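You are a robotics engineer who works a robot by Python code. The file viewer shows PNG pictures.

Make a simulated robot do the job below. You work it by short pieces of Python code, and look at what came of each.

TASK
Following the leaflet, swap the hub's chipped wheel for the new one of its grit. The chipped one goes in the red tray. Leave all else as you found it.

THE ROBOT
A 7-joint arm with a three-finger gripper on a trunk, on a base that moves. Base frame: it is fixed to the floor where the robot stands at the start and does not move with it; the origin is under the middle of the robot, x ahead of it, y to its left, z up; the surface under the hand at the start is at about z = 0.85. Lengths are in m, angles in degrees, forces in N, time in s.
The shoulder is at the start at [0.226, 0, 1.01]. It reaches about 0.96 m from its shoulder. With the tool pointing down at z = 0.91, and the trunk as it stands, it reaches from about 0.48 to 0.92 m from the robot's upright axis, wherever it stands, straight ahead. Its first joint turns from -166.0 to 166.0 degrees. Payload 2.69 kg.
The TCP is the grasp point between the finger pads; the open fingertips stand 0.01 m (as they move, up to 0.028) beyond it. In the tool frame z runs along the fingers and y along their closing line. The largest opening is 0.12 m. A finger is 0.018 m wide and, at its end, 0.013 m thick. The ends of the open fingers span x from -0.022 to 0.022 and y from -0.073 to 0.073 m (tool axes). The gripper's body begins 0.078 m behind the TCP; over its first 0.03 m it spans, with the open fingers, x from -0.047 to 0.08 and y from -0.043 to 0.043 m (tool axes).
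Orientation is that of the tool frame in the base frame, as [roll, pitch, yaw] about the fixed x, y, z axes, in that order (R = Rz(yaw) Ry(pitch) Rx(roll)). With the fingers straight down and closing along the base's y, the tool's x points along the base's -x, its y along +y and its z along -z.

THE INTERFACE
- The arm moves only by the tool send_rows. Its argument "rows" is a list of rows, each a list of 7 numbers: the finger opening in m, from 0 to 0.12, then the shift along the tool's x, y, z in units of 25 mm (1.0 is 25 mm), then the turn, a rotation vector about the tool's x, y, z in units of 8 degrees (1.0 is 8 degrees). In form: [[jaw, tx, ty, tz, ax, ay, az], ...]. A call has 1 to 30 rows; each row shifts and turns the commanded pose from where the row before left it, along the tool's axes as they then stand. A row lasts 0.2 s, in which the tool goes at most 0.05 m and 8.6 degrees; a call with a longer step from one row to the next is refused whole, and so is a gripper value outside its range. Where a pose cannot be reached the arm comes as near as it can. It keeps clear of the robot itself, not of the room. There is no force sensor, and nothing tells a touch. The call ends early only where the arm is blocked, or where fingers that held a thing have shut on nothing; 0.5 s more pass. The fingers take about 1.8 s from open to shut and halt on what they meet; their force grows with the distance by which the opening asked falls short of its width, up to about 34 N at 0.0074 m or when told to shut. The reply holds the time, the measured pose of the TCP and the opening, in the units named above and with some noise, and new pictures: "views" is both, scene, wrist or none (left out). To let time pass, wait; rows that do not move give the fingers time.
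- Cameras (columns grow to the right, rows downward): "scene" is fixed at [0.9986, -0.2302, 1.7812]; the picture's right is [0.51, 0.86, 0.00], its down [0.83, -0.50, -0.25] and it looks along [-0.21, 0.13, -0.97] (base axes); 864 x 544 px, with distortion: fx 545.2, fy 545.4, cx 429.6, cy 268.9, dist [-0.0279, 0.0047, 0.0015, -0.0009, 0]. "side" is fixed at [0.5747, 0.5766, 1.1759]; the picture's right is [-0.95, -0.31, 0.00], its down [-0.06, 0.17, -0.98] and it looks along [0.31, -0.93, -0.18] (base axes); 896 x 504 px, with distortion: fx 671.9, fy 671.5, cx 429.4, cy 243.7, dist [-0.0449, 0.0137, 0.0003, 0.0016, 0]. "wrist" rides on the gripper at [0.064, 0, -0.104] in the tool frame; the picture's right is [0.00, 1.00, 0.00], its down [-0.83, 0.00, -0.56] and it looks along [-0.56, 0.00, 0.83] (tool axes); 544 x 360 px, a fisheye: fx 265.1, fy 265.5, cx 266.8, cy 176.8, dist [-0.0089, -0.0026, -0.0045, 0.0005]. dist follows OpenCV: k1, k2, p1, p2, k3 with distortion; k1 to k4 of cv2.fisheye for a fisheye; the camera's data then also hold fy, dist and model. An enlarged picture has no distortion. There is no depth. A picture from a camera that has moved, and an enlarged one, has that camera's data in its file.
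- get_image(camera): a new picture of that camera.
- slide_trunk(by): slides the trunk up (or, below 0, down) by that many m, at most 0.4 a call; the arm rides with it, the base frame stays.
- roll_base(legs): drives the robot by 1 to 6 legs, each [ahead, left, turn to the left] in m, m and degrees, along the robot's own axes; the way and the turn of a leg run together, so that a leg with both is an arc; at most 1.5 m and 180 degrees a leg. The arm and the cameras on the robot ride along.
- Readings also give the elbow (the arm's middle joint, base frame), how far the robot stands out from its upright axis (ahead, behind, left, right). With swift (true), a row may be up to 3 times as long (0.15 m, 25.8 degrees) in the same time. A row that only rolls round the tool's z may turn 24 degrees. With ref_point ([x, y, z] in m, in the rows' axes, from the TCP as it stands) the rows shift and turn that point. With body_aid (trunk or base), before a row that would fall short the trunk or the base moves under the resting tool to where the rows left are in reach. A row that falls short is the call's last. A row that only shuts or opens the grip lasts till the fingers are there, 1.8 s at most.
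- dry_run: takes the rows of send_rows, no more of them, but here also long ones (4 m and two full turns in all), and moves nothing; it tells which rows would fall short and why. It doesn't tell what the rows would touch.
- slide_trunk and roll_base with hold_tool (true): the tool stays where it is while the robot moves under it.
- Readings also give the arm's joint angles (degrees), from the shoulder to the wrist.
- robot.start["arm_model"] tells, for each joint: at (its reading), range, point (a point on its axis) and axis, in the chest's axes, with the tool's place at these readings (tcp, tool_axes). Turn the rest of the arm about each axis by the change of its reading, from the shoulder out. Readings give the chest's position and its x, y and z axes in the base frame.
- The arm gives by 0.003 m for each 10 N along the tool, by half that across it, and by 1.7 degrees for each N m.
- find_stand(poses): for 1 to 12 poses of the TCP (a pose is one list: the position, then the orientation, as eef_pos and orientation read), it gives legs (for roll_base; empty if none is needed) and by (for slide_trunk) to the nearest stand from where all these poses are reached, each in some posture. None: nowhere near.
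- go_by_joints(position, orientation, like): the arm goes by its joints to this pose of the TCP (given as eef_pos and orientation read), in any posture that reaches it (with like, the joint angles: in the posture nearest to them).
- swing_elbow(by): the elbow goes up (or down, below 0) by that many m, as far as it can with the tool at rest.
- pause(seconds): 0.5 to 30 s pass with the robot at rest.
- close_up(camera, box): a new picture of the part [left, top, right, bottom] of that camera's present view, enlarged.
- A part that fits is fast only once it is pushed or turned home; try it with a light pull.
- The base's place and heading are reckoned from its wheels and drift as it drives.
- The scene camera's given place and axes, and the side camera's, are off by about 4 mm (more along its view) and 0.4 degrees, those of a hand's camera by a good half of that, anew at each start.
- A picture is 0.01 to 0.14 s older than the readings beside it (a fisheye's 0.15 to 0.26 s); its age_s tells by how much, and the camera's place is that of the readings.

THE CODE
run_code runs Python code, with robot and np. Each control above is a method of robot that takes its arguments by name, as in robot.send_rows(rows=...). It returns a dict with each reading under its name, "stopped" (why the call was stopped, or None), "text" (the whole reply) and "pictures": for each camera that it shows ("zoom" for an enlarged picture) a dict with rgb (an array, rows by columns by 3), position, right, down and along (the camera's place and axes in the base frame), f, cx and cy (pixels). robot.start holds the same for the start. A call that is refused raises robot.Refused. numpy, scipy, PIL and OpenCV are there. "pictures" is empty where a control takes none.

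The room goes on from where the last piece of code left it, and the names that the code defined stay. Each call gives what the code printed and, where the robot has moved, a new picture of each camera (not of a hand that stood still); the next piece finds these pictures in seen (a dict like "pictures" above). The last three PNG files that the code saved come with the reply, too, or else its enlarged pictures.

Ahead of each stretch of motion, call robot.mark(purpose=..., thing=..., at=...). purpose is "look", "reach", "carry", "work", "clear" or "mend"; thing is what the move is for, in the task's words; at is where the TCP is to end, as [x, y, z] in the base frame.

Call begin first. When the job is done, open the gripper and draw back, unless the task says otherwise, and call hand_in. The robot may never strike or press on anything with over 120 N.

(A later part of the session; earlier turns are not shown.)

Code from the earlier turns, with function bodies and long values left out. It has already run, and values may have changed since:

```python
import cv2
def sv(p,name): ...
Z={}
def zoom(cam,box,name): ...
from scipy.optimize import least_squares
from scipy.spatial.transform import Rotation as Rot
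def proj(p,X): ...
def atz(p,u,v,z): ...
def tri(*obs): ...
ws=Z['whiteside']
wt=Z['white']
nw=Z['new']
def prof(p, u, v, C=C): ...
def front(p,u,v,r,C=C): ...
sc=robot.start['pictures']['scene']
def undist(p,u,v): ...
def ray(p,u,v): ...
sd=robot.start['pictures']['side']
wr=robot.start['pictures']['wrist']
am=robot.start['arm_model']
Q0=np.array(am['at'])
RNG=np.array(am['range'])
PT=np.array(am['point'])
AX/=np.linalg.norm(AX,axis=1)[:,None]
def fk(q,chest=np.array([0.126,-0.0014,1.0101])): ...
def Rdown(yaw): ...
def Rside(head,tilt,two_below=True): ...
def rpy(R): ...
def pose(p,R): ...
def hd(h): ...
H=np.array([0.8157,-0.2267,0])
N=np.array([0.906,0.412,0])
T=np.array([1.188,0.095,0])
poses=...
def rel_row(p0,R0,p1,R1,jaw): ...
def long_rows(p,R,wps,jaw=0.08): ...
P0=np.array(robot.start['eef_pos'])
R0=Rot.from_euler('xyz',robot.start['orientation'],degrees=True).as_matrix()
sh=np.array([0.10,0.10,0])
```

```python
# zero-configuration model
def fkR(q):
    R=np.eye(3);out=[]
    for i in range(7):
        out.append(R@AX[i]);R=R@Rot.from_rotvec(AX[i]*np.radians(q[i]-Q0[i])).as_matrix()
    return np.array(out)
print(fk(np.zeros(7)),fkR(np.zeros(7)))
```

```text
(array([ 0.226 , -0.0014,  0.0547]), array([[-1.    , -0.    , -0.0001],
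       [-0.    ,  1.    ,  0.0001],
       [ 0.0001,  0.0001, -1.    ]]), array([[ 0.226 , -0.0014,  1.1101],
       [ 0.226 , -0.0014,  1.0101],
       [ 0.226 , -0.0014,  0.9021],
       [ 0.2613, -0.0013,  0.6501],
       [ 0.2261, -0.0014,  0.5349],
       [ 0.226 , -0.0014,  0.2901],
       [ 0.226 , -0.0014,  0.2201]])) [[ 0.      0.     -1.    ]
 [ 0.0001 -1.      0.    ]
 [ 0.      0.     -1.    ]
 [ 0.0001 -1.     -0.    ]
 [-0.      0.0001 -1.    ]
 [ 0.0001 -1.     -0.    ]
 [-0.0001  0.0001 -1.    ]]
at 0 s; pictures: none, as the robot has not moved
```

```python
def Rz(a): a=np.radians(a);return np.array([[np.cos(a),-np.sin(a),0],[np.sin(a),np.cos(a),0],[0,0,1]])
def Ry(a): a=np.radians(a);return np.array([[np.cos(a),0,np.sin(a)],[0,1,0],[-np.sin(a),0,np.cos(a)]])
LL=np.hypot(0.36,0.0353);AO=np.degrees(np.arctan2(0.0353,0.36))
def wrap(a): return (a+180)%360-180
def ik(p,R,S,psi):
    W=p-0.2354*R[:,2];d=W-S;L=np.linalg.norm(d)
    if L>2*LL: return []
    n=d/L;half=np.arccos(L/2/LL);q4=2*np.degrees(half)+2*AO
    up=np.array([0,0,1.])-n*n[2];up/=np.linalg.norm(up);rt=np.cross(n,up)
    e=up*np.cos(np.radians(psi))+rt*np.sin(np.radians(psi))
    E=S+n*L/2+e*LL*np.sin(half)
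    e0=np.array([0.0353,0,-0.36]);w0=e0+Ry(-q4)@np.array([-0.0353,0,-0.36]);n0=w0/np.linalg.norm(w0);u0=e0-n0*(e0@n0);u0/=np.linalg.norm(u0)
    R3=np.stack([n,e,np.cross(n,e)],1)@np.stack([n0,u0,np.cross(n0,u0)],1).T
    q123=-Rot.from_matrix(R3).as_euler('ZYZ',degrees=True); q123=np.array([wrap(q123[0]+180),-q123[1],wrap(q123[2]+180)])
    Rw=(R3@Ry(-q4)).T@R@np.diag([-1.,1,-1]);a=-Rot.from_matrix(Rw).as_euler('ZYZ',degrees=True)
    out=[]
    for w in (np.array([wrap(a[0]+180),-a[1],wrap(a[2]+180)]),a):
        q=np.r_[q123,q4,w];out.append((q,E,float(np.min(np.minimum(q-RNG[:,0],RNG[:,1]-q)))))
    return out
S0=np.array([0.226,-0.0014,1.0101])
for psi in (60,70,80,90): print(psi,ik(P0,R0,S0,psi)[0])
def show(nm,p,R,S,psis=range(10,101,15),both=False):
    print(nm)
    for psi in psis:
        for q,E,m in ik(np.array(p),R,S,psi)[:2 if both else 1]: print('  ',psi,np.round(q).astype(int),np.round(E,2),round(m))
S=S0+[0.15,0.12,0]
show('hub down',H+[0,0,0.98],Rdown(180),S)
show('hub down hi',H+[0,0,1.03],Rdown(180),S)
show('park',[0.8,-0.04,0.88],Rdown(180),S)
for h in (-30,-50,-70): show('hub side %d'%h,H-0.10*hd(h)+[0,0,0.925],Rside(h,0),S,both=True)
show('tray',T-0.04*hd(-10)+[0,0,0.91],Rside(-10,22),S)
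show('tray45',T-0.04*hd(-10)+[0,0,0.9],Rside(-10,45),S)
show('new',N-0.10*hd(20)+[0,0,0.9],Rside(20,10),S,both=True)
```

```text
60 (array([  71.7776,  131.9924,  -63.2642,  114.755 ,  -41.5803,   91.4856,
       -125.995 ]), array([ 0.3363, -0.2356,  1.2628]), -7.992430208916545)
70 (array([  66.7659,  124.5447,  -60.9753,  114.755 ,  -46.5129,   97.3445,
       -119.928 ]), array([ 0.3675, -0.2528,  1.2283]), -0.5447243655322609)
80 (array([  61.7962,  117.2812,  -58.1339,  114.755 ,  -50.8809,  103.6745,
       -114.2789]), array([ 0.3996, -0.2617,  1.1917]), 6.718813508913129)
90 (array([  56.7161,  110.2587,  -54.7858,  114.755 ,  -54.7196,  110.3858,
       -108.9581]), array([ 0.4316, -0.262 ,  1.1538]), 4.614188781826542)
hub down
   10 [  51  149 -161   80  -10   71  -31] [ 0.52 -0.04  1.3 ] -25
   25 [  66  144 -137   80  -24   73  -22] [ 0.49 -0.08  1.29] -20
   40 [  75  137 -118   80  -38   78  -13] [ 0.47 -0.12  1.26] -13
   55 [  80  128 -104   80  -51   85   -6] [ 0.46 -0.16  1.22] -4
   70 [ 82 118 -91  80 -62  93  -1] [ 0.46 -0.19  1.18] 6
   85 [ 81 108 -80  80 -73 102   3] [ 0.46 -0.21  1.13] 13
   100 [ 78  99 -69  80 -84 112   5] [ 0.48 -0.22  1.08] 3
hub down hi
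   10 [  51  151 -161   75   -9   78  -32] [ 0.51 -0.03  1.31] -27
   25 [  66  146 -136   75  -23   80  -23] [ 0.49 -0.07  1.3 ] -22
   40 [  75  139 -117   75  -36   85  -15] [ 0.47 -0.11  1.27] -15
   55 [  79  130 -102   75  -48   91   -8] [ 0.46 -0.15  1.24] -6
   70 [ 80 121 -90  75 -60  98  -3] [ 0.46 -0.18  1.2 ] 3
   85 [ 79 112 -78  75 -71 106   1] [ 0.47 -0.2   1.15] 9
   100 [ 76 104 -67  75 -82 115   3] [ 0.49 -0.21  1.11] 0
park
   10 [  42  157 -154  111  -13   48   -9] [0.51 0.02 1.33] -33
   25 [  63  149 -127  111  -31   53    5] [ 0.49 -0.05  1.31] -25
   40 [  73  138 -111  111  -46   61   17] [ 0.48 -0.11  1.27] -14
   55 [ 77 126 -99 111 -58  71  25] [ 0.47 -0.16  1.22] -2
   70 [ 78 114 -90 111 -68  82  31] [ 0.48 -0.2   1.16] 10
   85 [ 78 101 -82 111 -76  93  35] [ 0.49 -0.22  1.09] 22
   100 [ 75  89 -74 111 -85 106  37] [ 0.5  -0.22  1.02] 9
hub side -30
   10 [  67  144 -164  151  157   92 -101] [ 0.48 -0.1   1.28] -20
   10 [  67  144 -164  151  -23  -92   79] [ 0.48 -0.1   1.28] -20
   25 [  87  138 -144  151  153   86 -114] [ 0.41 -0.14  1.26] -14
   25 [  87  138 -144  151  -27  -86   66] [ 0.41 -0.14  1.26] -14
   40 [ 102  128 -130  151  151   79 -127] [ 0.34 -0.18  1.21] -4
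   40 [ 102  128 -130  151  -29  -79   53] [ 0.34 -0.18  1.21] -4
   55 [ 112  116 -121  151  151   72 -140] [ 0.28 -0.2   1.15] -4
   55 [ 112  116 -121  151  -29  -72   40] [ 0.28 -0.2   1.15] -4
   70 [ 119  103 -115  151  152   65 -154] [ 0.23 -0.21  1.08] -4
   70 [ 119  103 -115  151  -28  -65   26] [ 0.23 -0.21  1.08] -4
   85 [ 125   90 -111  151  156   59 -169] [ 0.2 -0.2  1. ] -4
   85 [ 125   90 -111  151  -24  -59   11] [ 0.2 -0.2  1. ] -4
   100 [ 130   76 -108  151  161   53  175] [ 0.18 -0.17  0.91] -4
   100 [ 130   76 -108  151  -19  -53   -5] [ 0.18 -0.17  0.91] -4
hub side -50
   10 [  38  144 -164  150 -155   98  -97] [ 0.57 -0.02  1.28] -20
   10 [  38  144 -164  150   25  -98   83] [ 0.57 -0.02  1.28] -20
   25 [  59  138 -144  150 -161  104 -110] [ 0.53 -0.1   1.26] -14
   25 [  59  138 -144  150   19 -104   70] [ 0.53 -0.1   1.26] -14
   40 [  73  128 -130  150 -169  107 -125] [ 0.49 -0.16  1.21] -5
   40 [  73  128 -130  150   11 -107   55] [ 0.49 -0.16  1.21] -4
   55 [  83  116 -121  150 -178  109 -140] [ 0.45 -0.21  1.15] -14
   55 [  83  116 -121  150    2 -109   40] [ 0.45 -0.21  1.15] -3
   70 [  90  103 -115  150  173  108 -155] [ 0.41 -0.24  1.08] -9
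   70 [  90  103 -115  150   -7 -108   25] [ 0.41 -0.24  1.08] -3
   85 [  96   90 -110  150  165  106 -170] [ 0.37 -0.24  1.  ] -3
   85 [  96   90 -110  150  -15 -106   10] [ 0.37 -0.24  1.  ] -3
   100 [ 100   76 -107  150  158  101  176] [ 0.35 -0.23  0.91] -4
   100 [ 100   76 -107  150  -22 -101   -4] [ 0.35 -0.23  0.91] -3
hub side -70
   10 [  20  142 -164  136 -119   95 -101] [0.61 0.04 1.27] -18
   10 [  20  142 -164  136   61  -95   79] [0.61 0.04 1.27] -18
   25 [  39  136 -144  136 -126  107 -109] [ 0.6  -0.04  1.25] -12
   25 [  39  136 -144  136   54 -107   71] [ 0.6  -0.04  1.25] -12
   40 [  53  126 -130  136 -135  117 -118] [ 0.58 -0.11  1.2 ] -2
   40 [  53  126 -130  136   45 -117   62] [ 0.58 -0.11  1.2 ] -2
   55 [  62  115 -119  136 -148  126 -131] [ 0.56 -0.16  1.15] -11
   55 [  62  115 -119  136   32 -126   49] [ 0.56 -0.16  1.15] -11
   70 [  68  102 -112  136 -164  132 -147] [ 0.54 -0.2   1.07] -17
   70 [  68  102 -112  136   16 -132   33] [ 0.54 -0.2   1.07] -17
   85 [  73   89 -105  136  178  133 -166] [ 0.52 -0.21  0.99] -18
   85 [  73   89 -105  136   -2 -133   14] [ 0.52 -0.21  0.99] -18
   100 [  76   75 -100  136  160  131  175] [ 0.5  -0.21  0.91] -16
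   100 [  76   75 -100  136  -20 -131   -5] [ 0.5  -0.21  0.91] -16
tray
   10 [   8  133 -166   90 -149   30 -123] [0.66 0.09 1.23] -19
   25 [  20  129 -147   90 -146   35 -139] [0.66 0.03 1.21] -5
   40 [  30  122 -131   90 -145   42 -153] [ 0.66 -0.02  1.18] 2
   55 [  37  113 -117   90 -147   47 -166] [ 0.66 -0.06  1.14] 6
   70 [  41  103 -105   90 -150   53 -178] [ 0.66 -0.09  1.08] -6
   85 [  43   93  -94   90 -154   58  171] [ 0.66 -0.1   1.02] 1
   100 [  43   82  -84   90 -159   62  160] [ 0.66 -0.1   0.96] 5
tray45
   10 [   7  132 -166   76  -54   19  144] [0.66 0.09 1.23] -19
   25 [  18  129 -147   76  -75   28  154] [0.67 0.04 1.21] -5
   40 [  27  123 -130   76  -89   37  156] [0.67 0.   1.19] 1
   55 [  33  115 -116   76 -100   46  155] [ 0.67 -0.03  1.15] 9
   70 [  36  106 -103   76 -110   55  152] [ 0.68 -0.06  1.1 ] 18
   85 [  37   97  -91   76 -119   63  148] [ 0.68 -0.07  1.06] 24
   100 [  36   88  -79   76 -129   71  142] [ 0.69 -0.07  1.  ] 30
new
   10 [ -22  147 -162  144 -161   79 -101] [0.58 0.21 1.29] -23
   10 [ -22  147 -162  144   19  -79   79] [0.58 0.21 1.29] -23
   25 [  -1  140 -141  144 -164   83 -114] [0.63 0.15 1.27] -16
   25 [  -1  140 -141  144   16  -83   66] [0.63 0.15 1.27] -16
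   40 [  13  129 -126  144 -167   87 -128] [0.67 0.08 1.22] -5
   40 [  13  129 -126  144   13  -87   52] [0.67 0.08 1.22] -5
   55 [  21  117 -117  144 -172   89 -142] [0.69 0.03 1.16] -8
   55 [  21  117 -117  144    8  -89   38] [0.69 0.03 1.16] 3
   70 [  27  104 -110  144 -176   91 -156] [ 0.7  -0.01  1.09] -12
   70 [  27  104 -110  144    4  -91   24] [ 0.7  -0.01  1.09] 3
   85 [  32   90 -105  144  179   91 -171] [ 0.7  -0.04  1.  ] -15
   85 [  32   90 -105  144   -1  -91    9] [ 0.7  -0.04  1.  ] 3
   100 [  35   76 -100  144  174   90  175] [ 0.68 -0.05  0.92] -10
   100 [  35   76 -100  144   -6  -90   -5] [ 0.68 -0.05  0.92] 3
at 0 s; pictures: none, as the robot has not moved
```

```python
def best(p,R,S,br,free7=False):
    b=(-99,None,None)
    for psi in range(30,96,8):
        o=ik(np.array(p),R,S,psi)
        if o:
            q=o[br][0]; mm=np.minimum(q-RNG[:,0],RNG[:,1]-q); mm[3]=min(mm[3],q[3]-35)
            m=mm[:6].min() if free7 else mm.min()
            if m>b[0]: b=(m,psi,q)
    return b
res=[]
for dx in (0.06,0.09,0.12,0.15):
  for dy in (-0.08,0,0.06,0.12,0.18):
    S=S0+[dx,dy,0.02]
    a=best(H+[0,0,1.02],Rdown(180),S,0,True)[0]
    b=max((min(best(H-d*hd(h)+[0,0,z],Rside(h,0),S,1)[0] for d,z in((0.105,0.925),(0.064,0.99))),h) for h in range(-70,21,10))
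    c=min(best(T-0.045*hd(-10)+[0,0,0.91],Rside(-10,22),S,1)[0],best(T-0.06*hd(-10)+[0,0,0.9],Rside(-10,42),S,1)[0])
    d=max((best(N-0.11*hd(h)+[0,0,0.9],Rside(h,10),S,1)[0],h) for h in range(-10,41,10))
    print(dx,dy,round(a),(round(b[0]),b[1]),round(c),(round(d[0]),d[1]))
```

```text
0.06 -0.08 11 (14, 20) 2 (36, 30)
0.06 0 10 (25, 20) 14 (29, 20)
0.06 0.06 10 (25, 10) 18 (22, 40)
0.06 0.12 11 (25, 10) 20 (19, 10)
0.06 0.18 3 (32, 0) 19 (17, 40)
0.09 -0.08 11 (11, 20) 17 (32, 30)
0.09 0 11 (22, 20) 26 (25, 20)
0.09 0.06 10 (22, 10) 30 (17, 20)
0.09 0.12 11 (25, 10) 31 (15, 10)
0.09 0.18 12 (27, 0) 31 (12, 40)
0.12 -0.08 11 (7, 20) 29 (28, 30)
0.12 0 11 (19, 20) 34 (21, 20)
0.12 0.06 11 (20, 10) 34 (13, 20)
0.12 0.12 10 (21, 10) 34 (11, 10)
0.12 0.18 11 (27, 0) 34 (8, 0)
0.15 -0.08 12 (4, 20) 34 (25, 30)
0.15 0 11 (17, 20) 35 (18, 20)
0.15 0.06 11 (19, 20) 35 (10, 20)
0.15 0.12 11 (20, 10) 35 (8, 10)
0.15 0.18 10 (26, 0) 35 (3, 0)
at 0 s; pictures: none, as the robot has not moved
```

```python
for sh in ([0.10,0.06,0],[0.12,0.06,0]):
    sh=np.array(sh)
    wps=[(H+[-0.1,0.1,1.05],Rdown(-115)),(H+[0,0,1.05],Rdown(-230)),(H+[0,0,1.04],Rdown(-340)),(H+[0,0,0.98],Rdown(-340)),(H+[0,0,0.98],Rdown(-200)),(H+[0,0,0.98],Rdown(-100)),(H+[0,0,0.98],Rdown(-10)),(H+[0,0,1.02],Rdown(-10)),(np.array([0.8,-0.04,0.98]),Rdown(-100)),(np.array([0.8,-0.04,0.88]),Rdown(-160))]
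    r=robot.dry_run(rows=long_rows(P0,R0,[(p-sh,R) for p,R in wps])); print(r['text'])
    for h in (-10,0,10,20):
        print(h,robot.find_stand(poses=[pose(H-d*hd(h)+[0,0,z]-sh,Rside(h,0)) for d,z in ((0.11,0.925),(0.064,0.925),(0.064,0.99))])['legs'],end=';')
    print(robot.find_stand(poses=[pose(T-0.045*hd(-10)+[0,0,0.91]-sh,Rside(-10,22)),pose(N-0.11*hd(20)+[0,0,0.9]-sh,Rside(20,10))])['legs'])
    S=S0+sh
    show('hub down',H+[0,0,1.04],Rdown(180),S,range(60,91,10))
    show('hub side',H-0.11*hd(5)+[0,0,0.925],Rside(5,0),S,range(40,91,15),both=True)
```

```text
every row is in reach
-10 [];0 [];10 [];20 [];[[0.075, 0.0, 0.0]]
hub down
   60 [ 70 127 -99  71 -52  95   0] [ 0.46 -0.2   1.22] -3
   70 [ 70 122 -90  71 -60  99   4] [ 0.46 -0.22  1.2 ] 2
   80 [ 70 116 -82  71 -67 105   6] [ 0.47 -0.23  1.17] 8
   90 [ 69 110 -75  71 -75 110   8] [ 0.48 -0.24  1.14] 5
hub side
   40 [ 111  126 -130  132   96   51  -89] [ 0.24 -0.24  1.2 ] -2
   40 [ 111  126 -130  132  -84  -51   91] [ 0.24 -0.24  1.2 ] -2
   55 [ 120  114 -119  132   90   37  -90] [ 0.18 -0.25  1.14] 10
   55 [ 120  114 -119  132  -90  -37   90] [ 0.18 -0.25  1.14] 10
   70 [ 127  102 -111  132   83   24  -88] [ 0.14 -0.25  1.07] 15
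   70 [ 127  102 -111  132  -97  -24   92] [ 0.14 -0.25  1.07] 15
   85 [ 131   89 -105  132   64   10  -75] [ 0.12 -0.24  0.99] 15
   85 [ 131   89 -105  132 -116  -10  105] [ 0.12 -0.24  0.99] 15
every row is in reach
-10 [];0 [];10 [];20 [];[]
hub down
   60 [ 74 128 -96  76 -51  94   1] [ 0.46 -0.21  1.23] -4
   70 [ 74 122 -88  76 -59  99   5] [ 0.46 -0.23  1.2 ] 2
   80 [ 74 116 -81  76 -66 104   8] [ 0.47 -0.24  1.17] 8
   90 [ 72 110 -73  76 -73 110  10] [ 0.48 -0.25  1.14] 5
hub side
   40 [ 115  126 -130  133   92   51  -87] [ 0.24 -0.23  1.2 ] -2
   40 [ 115  126 -130  133  -88  -51   93] [ 0.24 -0.23  1.2 ] -2
   55 [ 124  114 -119  133   86   37  -87] [ 0.18 -0.24  1.14] 10
   55 [ 124  114 -119  133  -94  -37   93] [ 0.18 -0.24  1.14] 10
   70 [ 130  102 -111  133   77   24  -83] [ 0.14 -0.23  1.07] 14
   70 [ 130  102 -111  133 -103  -24   97] [ 0.14 -0.23  1.07] 14
   85 [ 134   89 -105  133   52   11  -64] [ 0.12 -0.22  0.99] 14
   85 [ 134   89 -105  133 -128  -11  116] [ 0.12 -0.22  0.99] 14
at 0 s; pictures: scene, wrist, side
```

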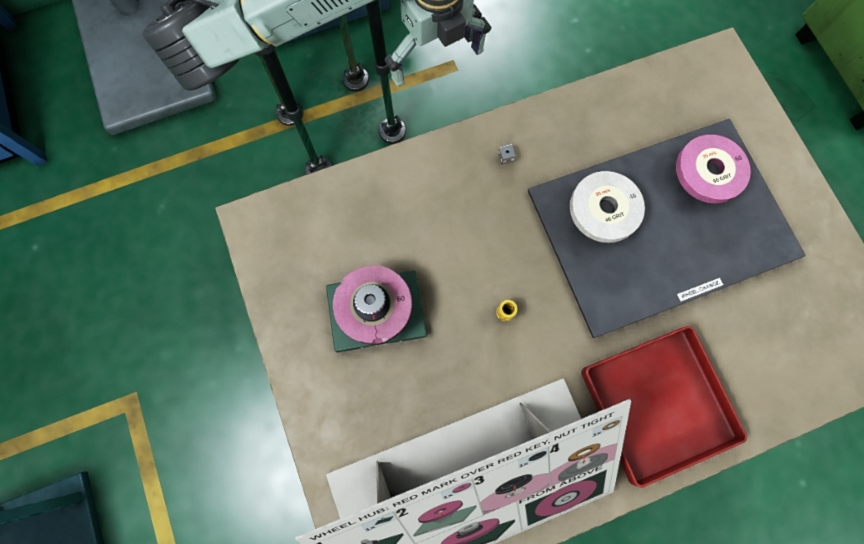

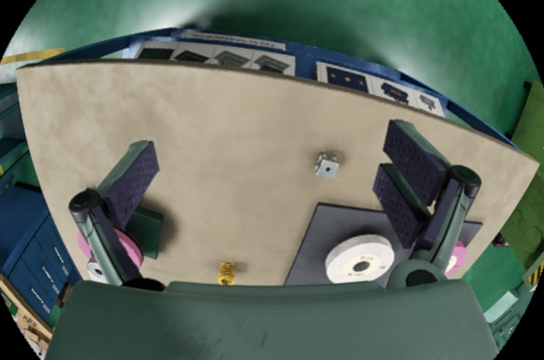

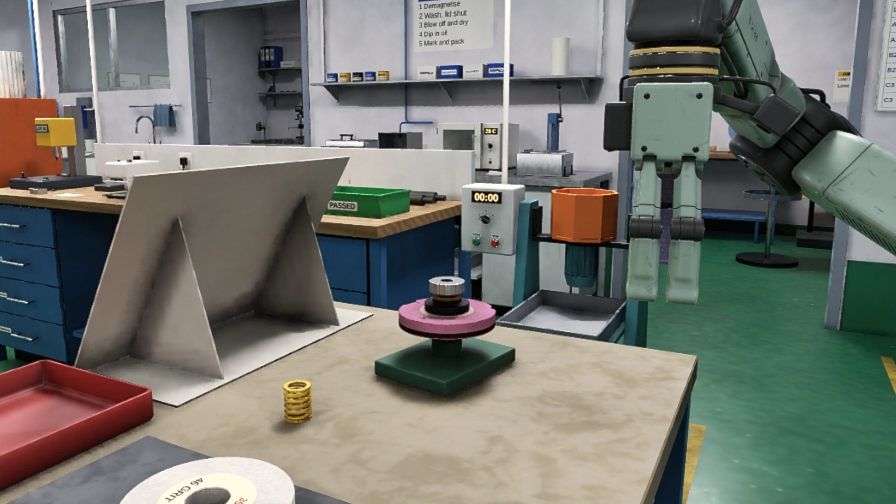

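```python
LOG=[]
def st(r):
    global last
    last=r;LOG.append({k:v for k,v in r.items() if k not in('pictures','text')})
    print({k:r.get(k) for k in ('stopped','time_s','eef_pos','orientation','opening','joint angles','elbow','chest position','robot x, y, heading')})
    return r
robot.mark(purpose='reach',thing='nut on the hub',at=[0.816,-0.227,0.985])
r=st(robot.roll_base(legs=[[0.12,0.06,0]]))
rA=robot.get_image(camera='wrist'); print(rA['text']); wA=rA['pictures']['wrist']; print({k:v for k,v in wA.items() if k!='rgb'})
zoom('side',[380,0,700,340],'sA')
zoom('scene',[440,0,640,150],'cA')
zoom('wrist',[120,90,400,290],'wA')
```

```text
{'stopped': None, 'time_s': 1.5, 'eef_pos': [0.6829, 0.1017, 1.0619], 'orientation': [179.9, 0.0, -179.8], 'opening': 0.1199, 'joint angles': [56.5, 109.6, -54.4, 114.8, -55.2, 110.9, -108.7], 'elbow': [0.551, -0.2014, 1.1494], 'chest position': [0.2427, 0.0591, 1.011], 'robot x, y, heading': [0.122, 0.0581, -0.0]}
taken
{'position': array([0.6204, 0.1004, 1.166 ]), 'right': array([-0.0076,  1.    ,  0.0004]), 'down': array([0.8309, 0.006 , 0.5566]), 'along': array([ 0.5565,  0.0045, -0.8309]), 'f': 265.1, 'cx': 266.8, 'cy': 176.8, 'fy': 265.5, 'dist': array([-0.0089, -0.0026, -0.0045,  0.0005]), 'model': 'fisheye', 'age_s': 0.22}
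at 2 s; pictures: scene, wrist, side, sA.png, cA.png, wA.png
```

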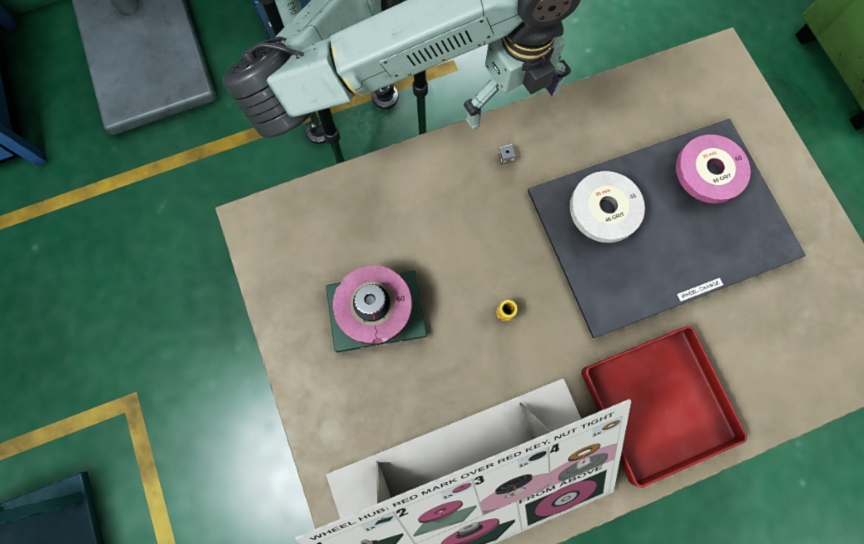

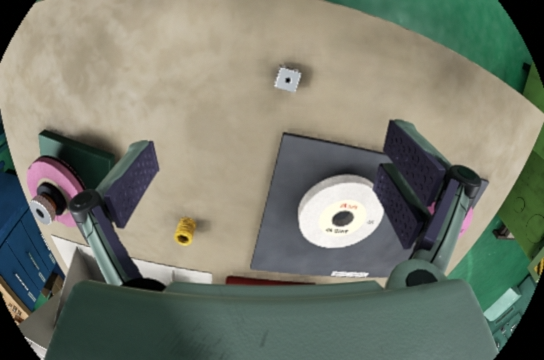

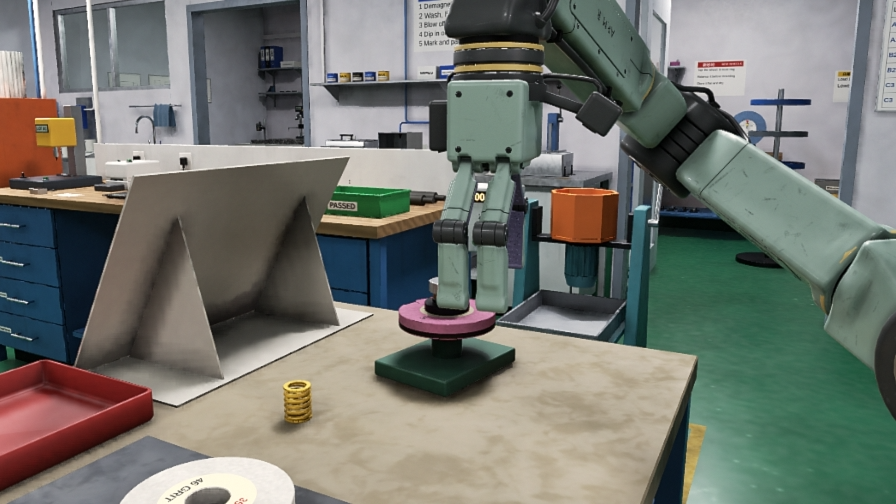

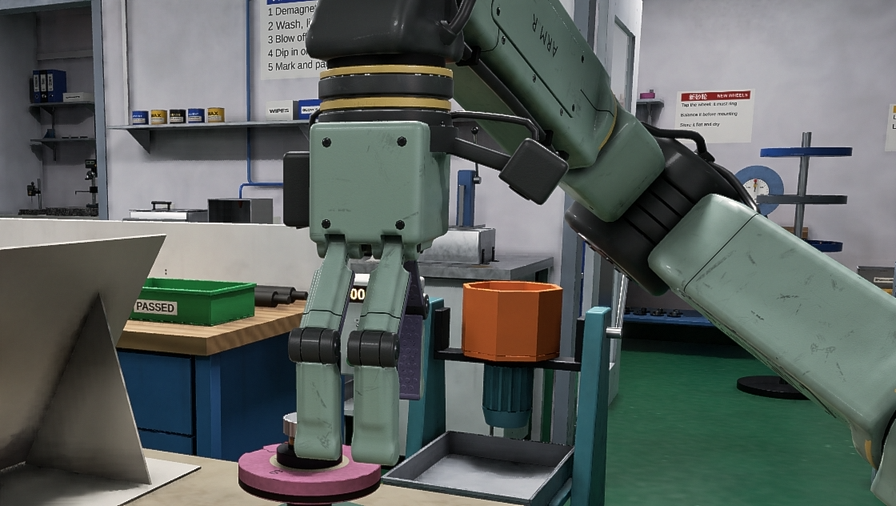

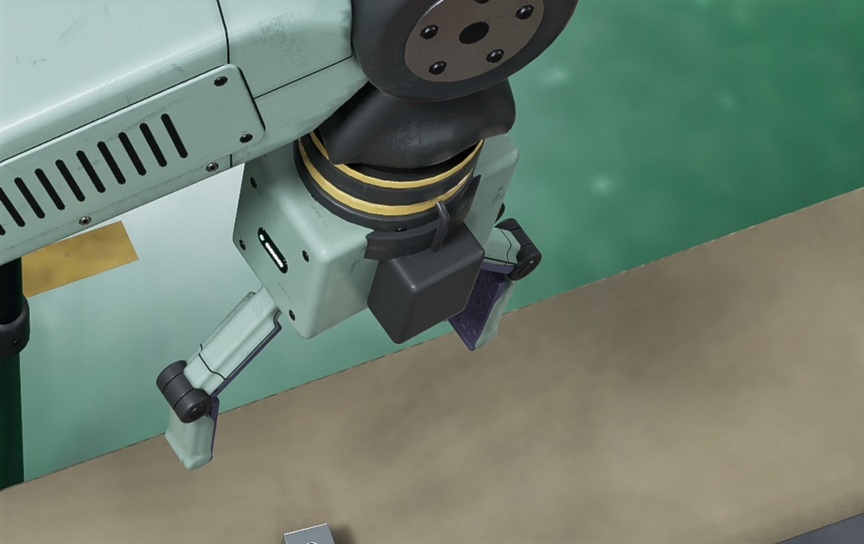

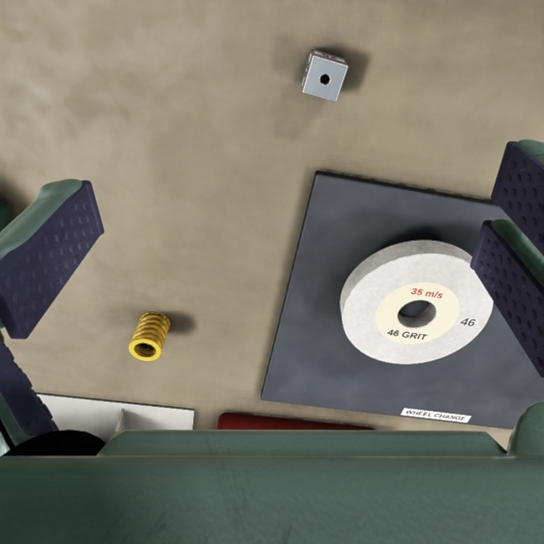

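```python
import time
CAMP=np.array([0.064,0,-0.104])
t0=time.time();L=[]
for i in range(12):
    r=robot.get_image(camera='wrist');p=r['pictures']['wrist'];L.append(np.r_[p['position'],p['right'],p['along']])
L=np.array(L);print(r.keys(),time.time()-t0);print(L.mean(0),L.std(0))
```

```text
dict_keys(['stopped', 'text', 'taken', 'pictures']) 5.470179557800293
[ 0.6204  0.1004  1.166  -0.0076  1.      0.0004  0.5565  0.0045 -0.8309] [0. 0. 0. 0. 0. 0. 0. 0. 0.]
at 2 s; pictures: none, as the robot has not moved
```

```python
CH=np.array([0.2435,0.0588,1.0105]);S=CH+[0.1,0,0]
qa=np.array(last['joint angles'])
tp=H+[0,0,1.03];tR=Rdown(25)
qb=ik(tp,tR,S,78)[0][0];print(qb)
path=np.array([fk(qa+(qb-qa)*s,CH)[0] for s in np.linspace(0,1,9)]);print(path)
assert path[:,2].min()>1.02 and qb[6]>150
robot.mark(purpose='reach',thing='nut on the hub',at=[0.816,-0.227,0.985])
r=st(robot.go_by_joints(position=[float(x) for x in tp],orientation=[float(x) for x in rpy(tR)],like=[float(x) for x in qb]))
cp,cR=tp.copy(),tR.copy();cj=0.12
wB=robot.get_image(camera='wrist')['pictures']['wrist'];print({k:v for k,v in wB.items() if k!='rgb'})
zoom('side',[340,120,560,350],'sB')
zoom('scene',[270,170,470,370],'cB')
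zoom('wrist',[130,20,410,260],'wB')
```

```text
[ 73.9525 116.4751 -82.755   76.8826 -65.293  102.1878 162.3154]
[[ 0.6842  0.0999  1.0627]
 [ 0.7129  0.0782  1.0612]
 [ 0.7403  0.0506  1.0583]
 [ 0.7653  0.017   1.0542]
 [ 0.7868 -0.0223  1.0493]
 [ 0.8035 -0.067   1.0439]
 [ 0.8145 -0.1166  1.0386]
 [ 0.8189 -0.1702  1.0338]
 [ 0.8157 -0.2267  1.03  ]]
{'stopped': None, 'time_s': 7.4, 'eef_pos': [0.8162, -0.2263, 1.0301], 'orientation': [179.9, 0.1, -154.8], 'opening': 0.1199, 'joint angles': [74.1, 117.4, -84.0, 76.6, -64.1, 101.4, 161.6], 'elbow': [0.4664, -0.2359, 1.178], 'chest position': [0.2431, 0.0592, 1.0113], 'robot x, y, heading': [0.1225, 0.0583, -0.0]}
{'position': array([ 0.7592, -0.2543,  1.1333]), 'right': array([-0.4294,  0.9031,  0.0038]), 'down': array([0.7514, 0.3548, 0.5564]), 'along': array([ 0.5012,  0.2417, -0.8309]), 'f': 265.1, 'cx': 266.8, 'cy': 176.8, 'fy': 265.5, 'dist': array([-0.0089, -0.0026, -0.0045,  0.0005]), 'model': 'fisheye', 'age_s': 0.235}
at 7 s; pictures: scene, wrist, side, sB.png, cB.png, wB.png
```

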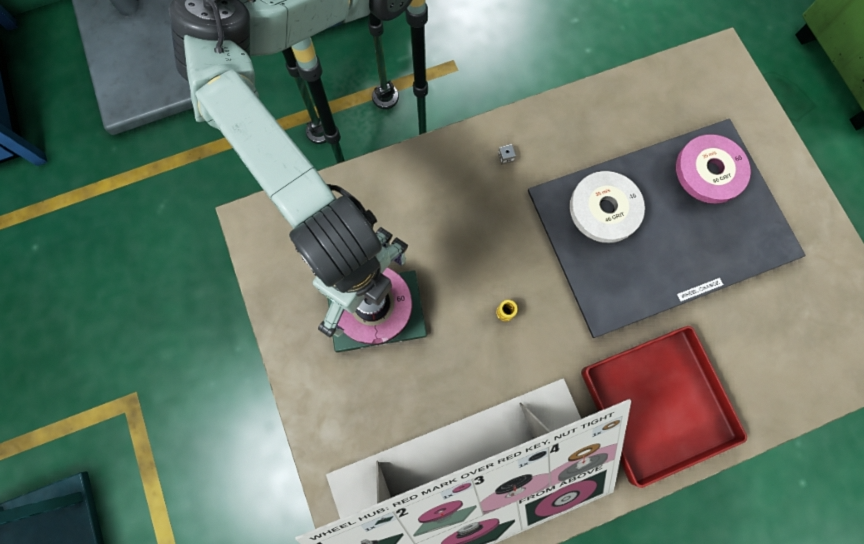

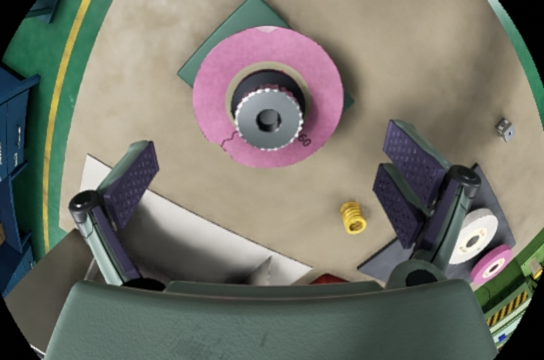

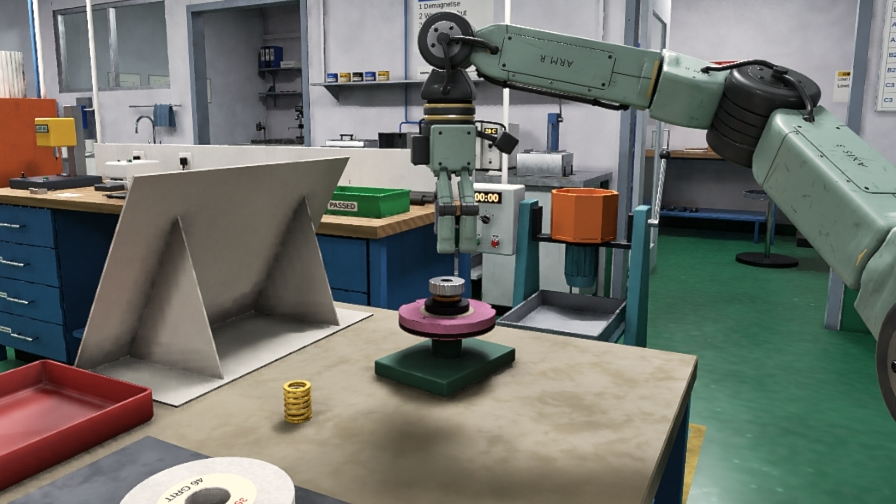

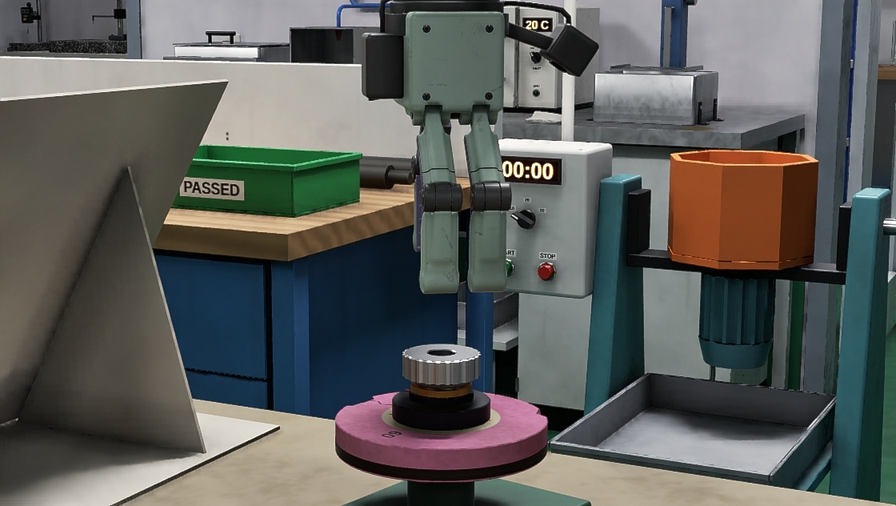

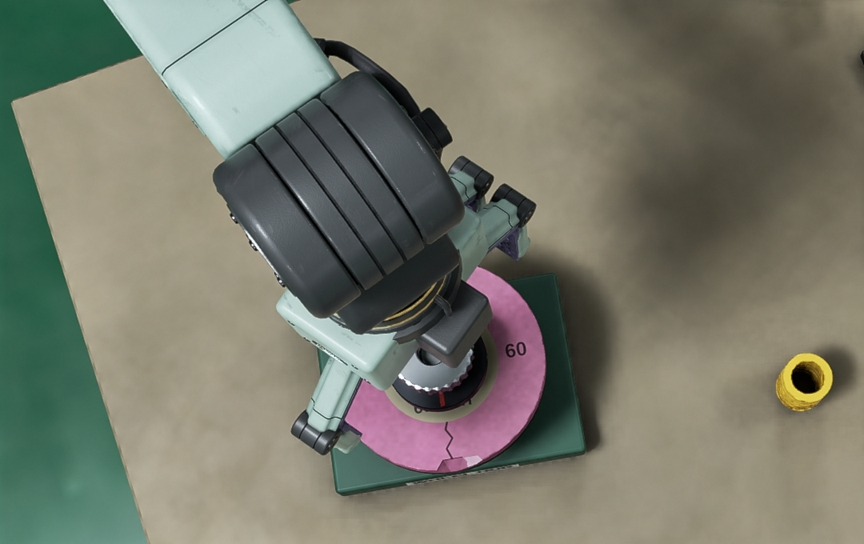

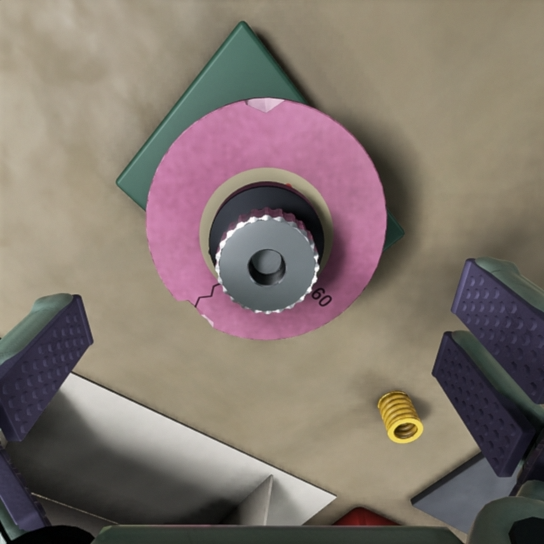

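```python
zoom('side',[385,95,535,179],'sB1')
zoom('side',[370,195,540,310],'sB2')
zoom('wrist',[215,60,325,170],'wB1')
print({k:v for k,v in Z['wB1'].items() if k!='rgb'})
```

```text
{'position': array([ 0.7592, -0.2543,  1.1333]), 'right': array([-0.4294,  0.9031,  0.0038]), 'down': array([0.7514, 0.3548, 0.5564]), 'along': array([ 0.5012,  0.2417, -0.8309]), 'f': 1195.7, 'cx': 255.4, 'cy': 574.4, 'age_s': 0.235}
at 7 s; pictures: sB1.png, sB2.png, wB1.png
```

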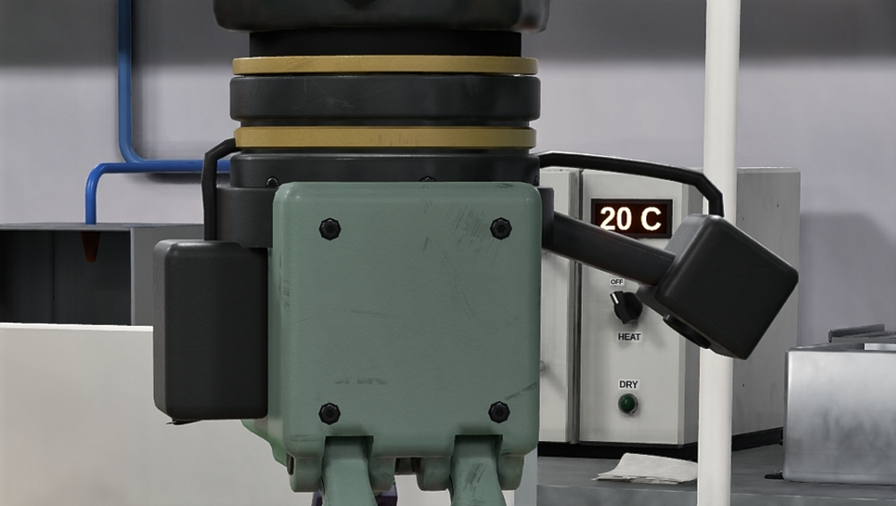

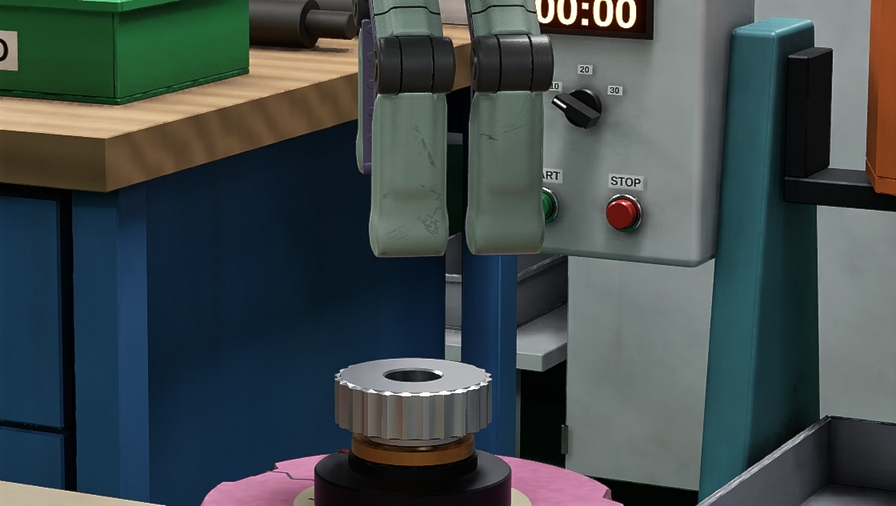

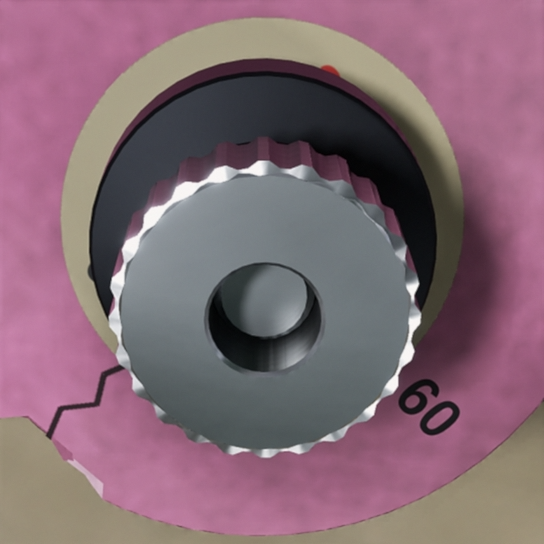

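```python
zoom('wrist',[70,130,180,240],'wL')
zoom('wrist',[350,110,490,250],'wR')
zoom('scene',[440,110,570,200],'block')
print({k:v for k,v in Z['wR'].items() if k!='rgb'})
```

```text
{'position': array([ 0.7592, -0.2543,  1.1333]), 'right': array([-0.4294,  0.9031,  0.0038]), 'down': array([0.7514, 0.3548, 0.5564]), 'along': array([ 0.5012,  0.2417, -0.8309]), 'f': 630.9, 'cx': -205.3, 'cy': 260.3, 'age_s': 0.235}
at 7 s; pictures: wL.png, wR.png, block.png
```

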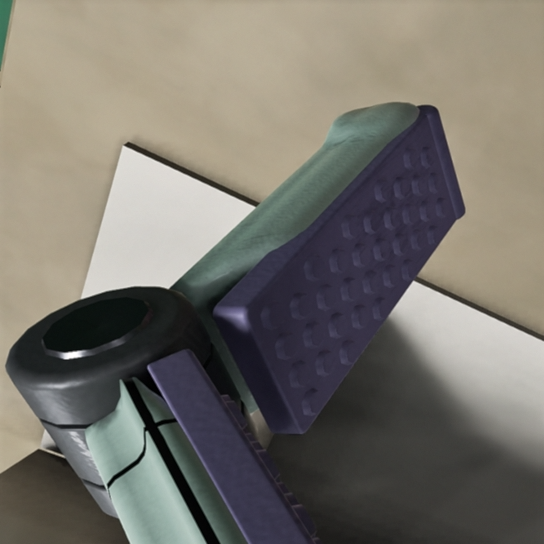

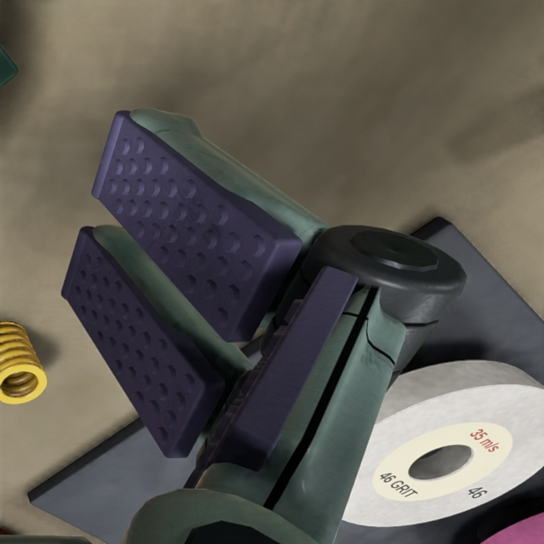

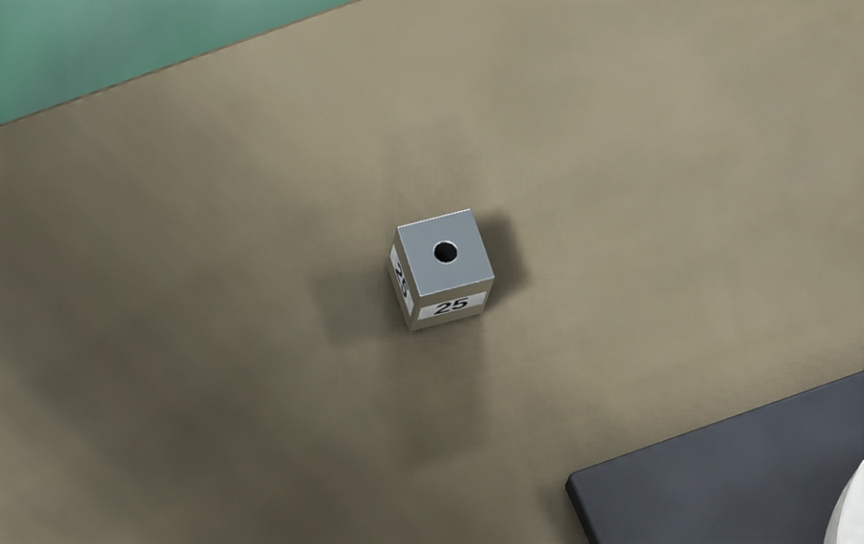

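```python
def camR(p):
    M=np.stack([p['right'],p['down'],p['along']],1);U,_,V=np.linalg.svd(M);return U@V
a_=np.arctan2(0.5564,0.8309)
WR=np.stack([[0,1,0],[-np.cos(a_),0,-np.sin(a_)],[-np.sin(a_),0,np.cos(a_)]],1)
FIX={'scene':(np.array(sc['position']),camR(sc)),'side':(np.array(sd['position']),camR(sd))}
def nray(p,u,v):
    n=undist(p,u,v) if 'dist' in p else ((u-p['cx'])/p['f'],(v-p['cy'])/p['f'])
    d=np.array([n[0],n[1],1.]);return d/np.linalg.norm(d)
POSES={'0':(np.array([0.5665,0.041,1.0618]),Rdown(0.1),np.array([.004,.004,.0007]),0.25),
       'A':(np.array([0.6838,0.1009,1.062]),Rdown(0.25),np.array([.0007]*3),0.15),
       'B':(tp.copy(),Rdown(25.2),np.array([.0005]*3),0.12)}
OBS=[]
def ob(cam,pid,p,pts,s=1.5):
    if isinstance(p,str): p=Z[p]
    for nm,(u,v) in pts.items(): OBS.append((cam,pid,nm,nray(p,u,v),s/p['f']))
ob('scene',None,'nuttop',{'nut':(416.5,269),'60':(731,266)},2)
ob('scene',None,'hubtop',{'bc1':(632,101),'bc2':(686,422),'bc3':(191,174),'bc4':(233,499)},3)
ob('side',None,'hubside',{'nut':(446,81),'60':(296,325)},2)
ob('side',None,'hubwide',{'bc1':(441,437),'bc2':(177,360),'bc3':(701,310)},3)
ob('wrist','B','wB1',{'nut':(265.5,318),'60':(429,407)},2)
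ob('wrist','B','wB',{'bc3':(243,22),'bc4':(117,183),'bc1':(405,233),'spring':(405,430),'leafb':(335,496),'mat4':(412,499),'leafb0':(73,373)})
ob('scene',None,'spring',{'spring':(219,178),'mat4':(711,343)},2)
ob('side',None,'whiteside',{'white':(440,455),'mat4':(201,200),'leafb':(320,78)},2.5)
ob('scene',None,'white',{'white':(394.5,256)})
ob('scene',None,'tray',{'leafb':(132,185)})
ob('scene',None,'block',{'block':(445.5,252),'mat1':(571,476)},2)
ob('scene',None,sc,{'leafb0':(327,474),'tc':(216,208),'lt1':(630,400),'lt2':(297,537),'mat2':(730,119)},1)
ob('side',None,sd,{'tc':(696,356),'lt1':(133,177),'lt2':(349,157),'spring':(297,384.5)},1)
ob('side',None,'hubwide',{'leafb0':(171,182)},2)
ob('wrist','B','wL',{'leafb0':(124,146)},3)
ob('wrist','B','wR',{'white':(441,464),'mat2':(441,218),'mat4':(29,494)},3)
ob('wrist','A','wA',{'block':(325,79),'mat1':(316,174),'mat4':(262,399),'white':(417,313),'spring':(145,350),'leafb':(194,410)})
ob('wrist','A',wA,{'nut':(40,211),'bc3':(39,133),'bc1':(113,157)},2)
ob('wrist','0','wr1',{'block':(74,162),'mat1':(58,214),'mat2':(417,268),'white':(136,321)})
# tool features
ob('side','B','sB1',{'T_s1':(330,229),'T_s2':(500.5,228.5),'T_s3':(329.5,412.5),'T_s4':(498.5,411.5),'T_ring':(385,65)})
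ob('side','A','sA',{'T_s1':(326,142),'T_s2':(402,142),'T_s3':(326,223),'T_s4':(400.5,224.5),'T_ring':(386.5,74)},1.2)
ob('side','0','robot2',{'T_s1':(490,155.5),'T_s2':(572,154.5),'T_s3':(485.5,238),'T_s4':(566,239)},1.2)
ob('scene','A','cA',{'T_m1':(306,256),'T_m2':(254,183),'T_m3':(292,315),'T_m4':(242,244)})
ob('scene','0','grip2',{'T_m1':(301.5,114),'T_m2':(230,9),'T_m3':(304,214),'T_m4':(236.5,113)})
ob('wrist','B','wL',{'T_p1':(436,106),'T_p2':(466,213)},3)
ob('wrist','B','wR',{'T_p3':(117,111),'T_p4':(91,194),'T_p5':(81,228),'T_p6':(61,294)},3)
TP0=np.array([0.0175,0.041,-0.125,-0.087,-0.16,0.009,0.0115,0.06,0.010,0.0]);TPS=np.array([.01,.005,.02,.02,.02,.002,.002,.0005,.0007,.001])
def toolpts(t):
    a,b,z1,z2,zr,w,c,y,zt,db=t
    return {'T_s1':(-a,b,z1),'T_s2':(a,b,z1),'T_s3':(-a,b,z2),'T_s4':(a,b,z2),'T_m1':(-a,-b+db,z1),'T_m2':(a,-b+db,z1),'T_m3':(-a,-b+db,z2),'T_m4':(a,-b+db,z2),'T_ring':(0,0,zr),
     'T_p1':(w,-y,zt),'T_p2':(-w,-y,zt),'T_p3':(c+w,y,zt),'T_p4':(c-w,y,zt),'T_p5':(-c+w,y,zt),'T_p6':(-c-w,y,zt)}
def bundle(verbose=True):
    global CAL,PTS,TPOS,TPAR
    names=sorted({o[2] for o in OBS if not o[2].startswith('T_')});pids=list(POSES)
    def unpack(x):
        cal={}
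        for i,(k,(p,R)) in enumerate([('scene',FIX['scene']),('side',FIX['side']),('wrist',(CAMP,WR))]):
            cal[k]=(p+R@x[6*i:6*i+3],R@Rot.from_rotvec(x[6*i+3:6*i+6]).as_matrix())
        o=18;ps={}
        for k in pids:
            ps[k]=(POSES[k][0]+x[o:o+3],POSES[k][1]@Rot.from_rotvec(x[o+3:o+6]).as_matrix());o+=6
        t=TP0+x[o:o+len(TP0)];o+=len(TP0)
        return cal,ps,t,{n:x[o+3*i:o+3*i+3] for i,n in enumerate(names)}
    sig=np.r_[[.003,.003,.006]+[np.radians(.3)]*3,[.003,.003,.006]+[np.radians(.3)]*3,[.002,.002,.003]+[np.radians(.2)]*3,np.concatenate([np.r_[POSES[k][2],[np.radians(POSES[k][3])]*3] for k in pids]),TPS]
    def cpose(cal,ps,cam,pid):
        if cam!='wrist': return cal[cam]
        p,R=ps[pid];return p+R@cal['wrist'][0],R@cal['wrist'][1]
    x0=np.zeros(len(sig)+3*len(names));cal,ps,t,_=unpack(x0)
    for i,n in enumerate(names):
        A=np.zeros((3,3));b=np.zeros(3)
        for cam,pid,nm,d,s in OBS:
            if nm==n:
                o,R=cpose(cal,ps,cam,pid);dd=R@d;M=np.eye(3)-np.outer(dd,dd);A+=M;b+=M@o
        x0[len(sig)+3*i:len(sig)+3*i+3]=np.linalg.solve(A,b)
    def f(x):
        cal,ps,t,pts=unpack(x);tp_=toolpts(t);out=[]
        for cam,pid,nm,d,s in OBS:
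            X=ps[pid][0]+ps[pid][1]@np.array(tp_[nm]) if nm.startswith('T_') else pts[nm]
            o,R=cpose(cal,ps,cam,pid);v=R.T@(X-o);out.append((v[:2]/v[2]-d[:2]/d[2])*(d[2] if cam=='wrist' else 1)/s)
        return np.r_[np.concatenate(out),x[:len(sig)]/sig]
    so=least_squares(f,x0,loss='soft_l1',f_scale=2,x_scale=0.001)
    CAL,TPOS,TPAR,PTS=unpack(so.x);cov=np.linalg.inv(so.jac.T@so.jac);sdv=np.sqrt(np.diag(cov))
    if verbose:
        print('cost',so.cost,len(OBS))
        for i,o in enumerate(OBS):
            e=so.fun[2*i:2*i+2]
            if np.abs(e).max()>2: print('  res',o[:3],e)
        for i,k in enumerate(CAL): print(k,so.x[6*i:6*i+3]*1000,np.degrees(so.x[6*i+3:6*i+6]))
        for i,k in enumerate(pids): print(k,so.x[18+6*i:21+6*i]*1000,np.degrees(so.x[21+6*i:24+6*i]))
        print(TPAR)
        for i,n in enumerate(names): print(n,PTS[n],sdv[len(sig)+3*i:len(sig)+3*i+3])
bundle()
print('nut in tool B',TPOS['B'][1].T@(PTS['nut']-TPOS['B'][0]), PTS['nut']-TPOS['B'][0])
```

```text
cost 467.78587284476475 84
  res ('wrist', 'B', 'mat4') [-0.1789  2.6741]
  res ('wrist', 'B', 'leafb0') [-76.723  -35.1333]
  res ('scene', None, 'mat2') [0.1611 2.3575]
  res ('wrist', 'B', 'leafb0') [2.4788 1.0481]
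  res ('wrist', 'B', 'mat2') [21.1126 12.4674]
  res ('wrist', '0', 'mat2') [ -0.4876 -82.9852]
scene [ 1.5029 -1.9417  3.3182] [-0.2489  0.0414 -0.1095]
side [-2.8959  5.0315  0.956 ] [-0.144   0.0207  0.029 ]
wrist [-1.5542  0.2596 -3.197 ] [-0.0961  0.143  -0.0724]
0 [-1.2209  0.2602  0.0781] [ 0.2031  0.0929 -0.215 ]
A [-0.354  -0.3089  0.1217] [0.0697 0.0004 0.0012]
B [0.1576 0.0521 0.0138] [-0.2555 -0.0439  0.0953]
[ 0.017   0.0413 -0.1253 -0.0893 -0.1579  0.0091  0.013   0.0604  0.0099
 -0.0002]
60 [ 0.8338 -0.1822  0.9294] [0.0007 0.0007 0.0014]
bc1 [ 0.7915 -0.1328  0.8685] [0.0009 0.001  0.0017]
bc2 [ 0.8979 -0.1737  0.8677] [0.0011 0.0012 0.0018]
bc3 [ 0.7368 -0.2766  0.8687] [0.0009 0.0011 0.002 ]
bc4 [ 0.8426 -0.3172  0.868 ] [0.0011 0.0012 0.0036]
block [0.6866 0.1237 0.8706] [0.001  0.0011 0.0021]
leafb [ 1.0764 -0.0123  0.8494] [0.0014 0.0011 0.0017]
leafb0 [ 1.0059 -0.4225  0.8512] [0.0016 0.0019 0.002 ]
lt1 [ 1.1165 -0.0175  1.1099] [0.0015 0.0014 0.0017]
lt2 [ 1.046  -0.4298  1.1109] [0.0015 0.0017 0.0022]
mat1 [0.7625 0.1226 0.8534] [0.001  0.0012 0.0022]
mat2 [0.7731 0.8776 0.4309] [0.033  0.1661 0.2038]
mat4 [1.0456 0.0696 0.8552] [0.0013 0.0011 0.0016]
nut [ 0.8173 -0.2252  0.968 ] [0.0007 0.0006 0.0014]
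spring [ 0.9316 -0.0354  0.8857] [0.001  0.0009 0.0016]
tc [ 0.5013 -0.3827  0.8467] [0.0016 0.0022 0.0025]
white [0.8689 0.2089 0.9001] [0.001  0.0012 0.0015]
nut in tool B [-0.0019  0.0004  0.062 ] [ 0.0015  0.0015 -0.062 ]
at 7 s; pictures: none, as the robot has not moved
```

```python
i=[k for k,o in enumerate(OBS) if o[:3]==('wrist','B','leafb0')][0];OBS.pop(i)
OBS[:]=[(o[0],o[1],'mat1',o[3],o[4]) if o[:3]==('wrist','B','mat2') else o for o in OBS]
bundle()
print('nut in tool B',TPOS['B'][1].T@(PTS['nut']-TPOS['B'][0]), PTS['nut']-TPOS['B'][0])
```

```text
cost 22.5985386702276 83
  res ('wrist', 'B', 'mat4') [-0.1517  2.9129]
scene [ 1.3167 -0.7491  2.3716] [-0.1643  0.0335 -0.1151]
side [-3.0655  4.421   0.8479] [-0.1464  0.0448 -0.0044]
wrist [-1.4826  0.1647 -3.1107] [-0.134   0.1217 -0.0853]
0 [-1.2768  0.6449  0.002 ] [0.0254 0.0257 0.0478]
A [-0.3786 -0.3354  0.1234] [0.0832 0.0044 0.0126]
B [0.1415 0.0786 0.0452] [-0.1515 -0.0377  0.0209]
[ 0.017   0.0414 -0.1259 -0.09   -0.1585  0.0091  0.013   0.0603  0.0099
 -0.0003]
60 [ 0.8337 -0.1825  0.9299] [0.0007 0.0007 0.0014]
bc1 [ 0.7914 -0.1332  0.8689] [0.0009 0.001  0.0017]
bc2 [ 0.8977 -0.174   0.8681] [0.0011 0.0012 0.0018]
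bc3 [ 0.7368 -0.2769  0.8693] [0.0009 0.001  0.0019]
bc4 [ 0.8426 -0.3173  0.8692] [0.0011 0.0012 0.0035]
block [0.6865 0.1234 0.8719] [0.001  0.0011 0.0021]
leafb [ 1.0763 -0.0125  0.8498] [0.0013 0.0011 0.0016]
leafb0 [ 1.0059 -0.4251  0.8511] [0.0015 0.0017 0.002 ]
lt1 [ 1.1167 -0.0179  1.1102] [0.0015 0.0014 0.0017]
lt2 [ 1.0462 -0.4302  1.1113] [0.0015 0.0016 0.0022]
mat1 [0.7623 0.1224 0.8537] [0.001  0.0012 0.002 ]
mat2 [0.8387 0.5349 0.8536] [0.0021 0.0043 0.0044]
mat4 [1.0454 0.0694 0.8555] [0.0012 0.0011 0.0016]
nut [ 0.8173 -0.2254  0.9686] [0.0007 0.0006 0.0014]
spring [ 0.9315 -0.0356  0.886 ] [0.001  0.0009 0.0016]
tc [ 0.5009 -0.3831  0.8474] [0.0016 0.0022 0.0025]
white [0.8688 0.2088 0.9006] [0.001  0.0012 0.0014]
nut in tool B [-0.0017  0.0003  0.0615] [ 0.0014  0.0012 -0.0615]
at 7 s; pictures: none, as the robot has not moved
```

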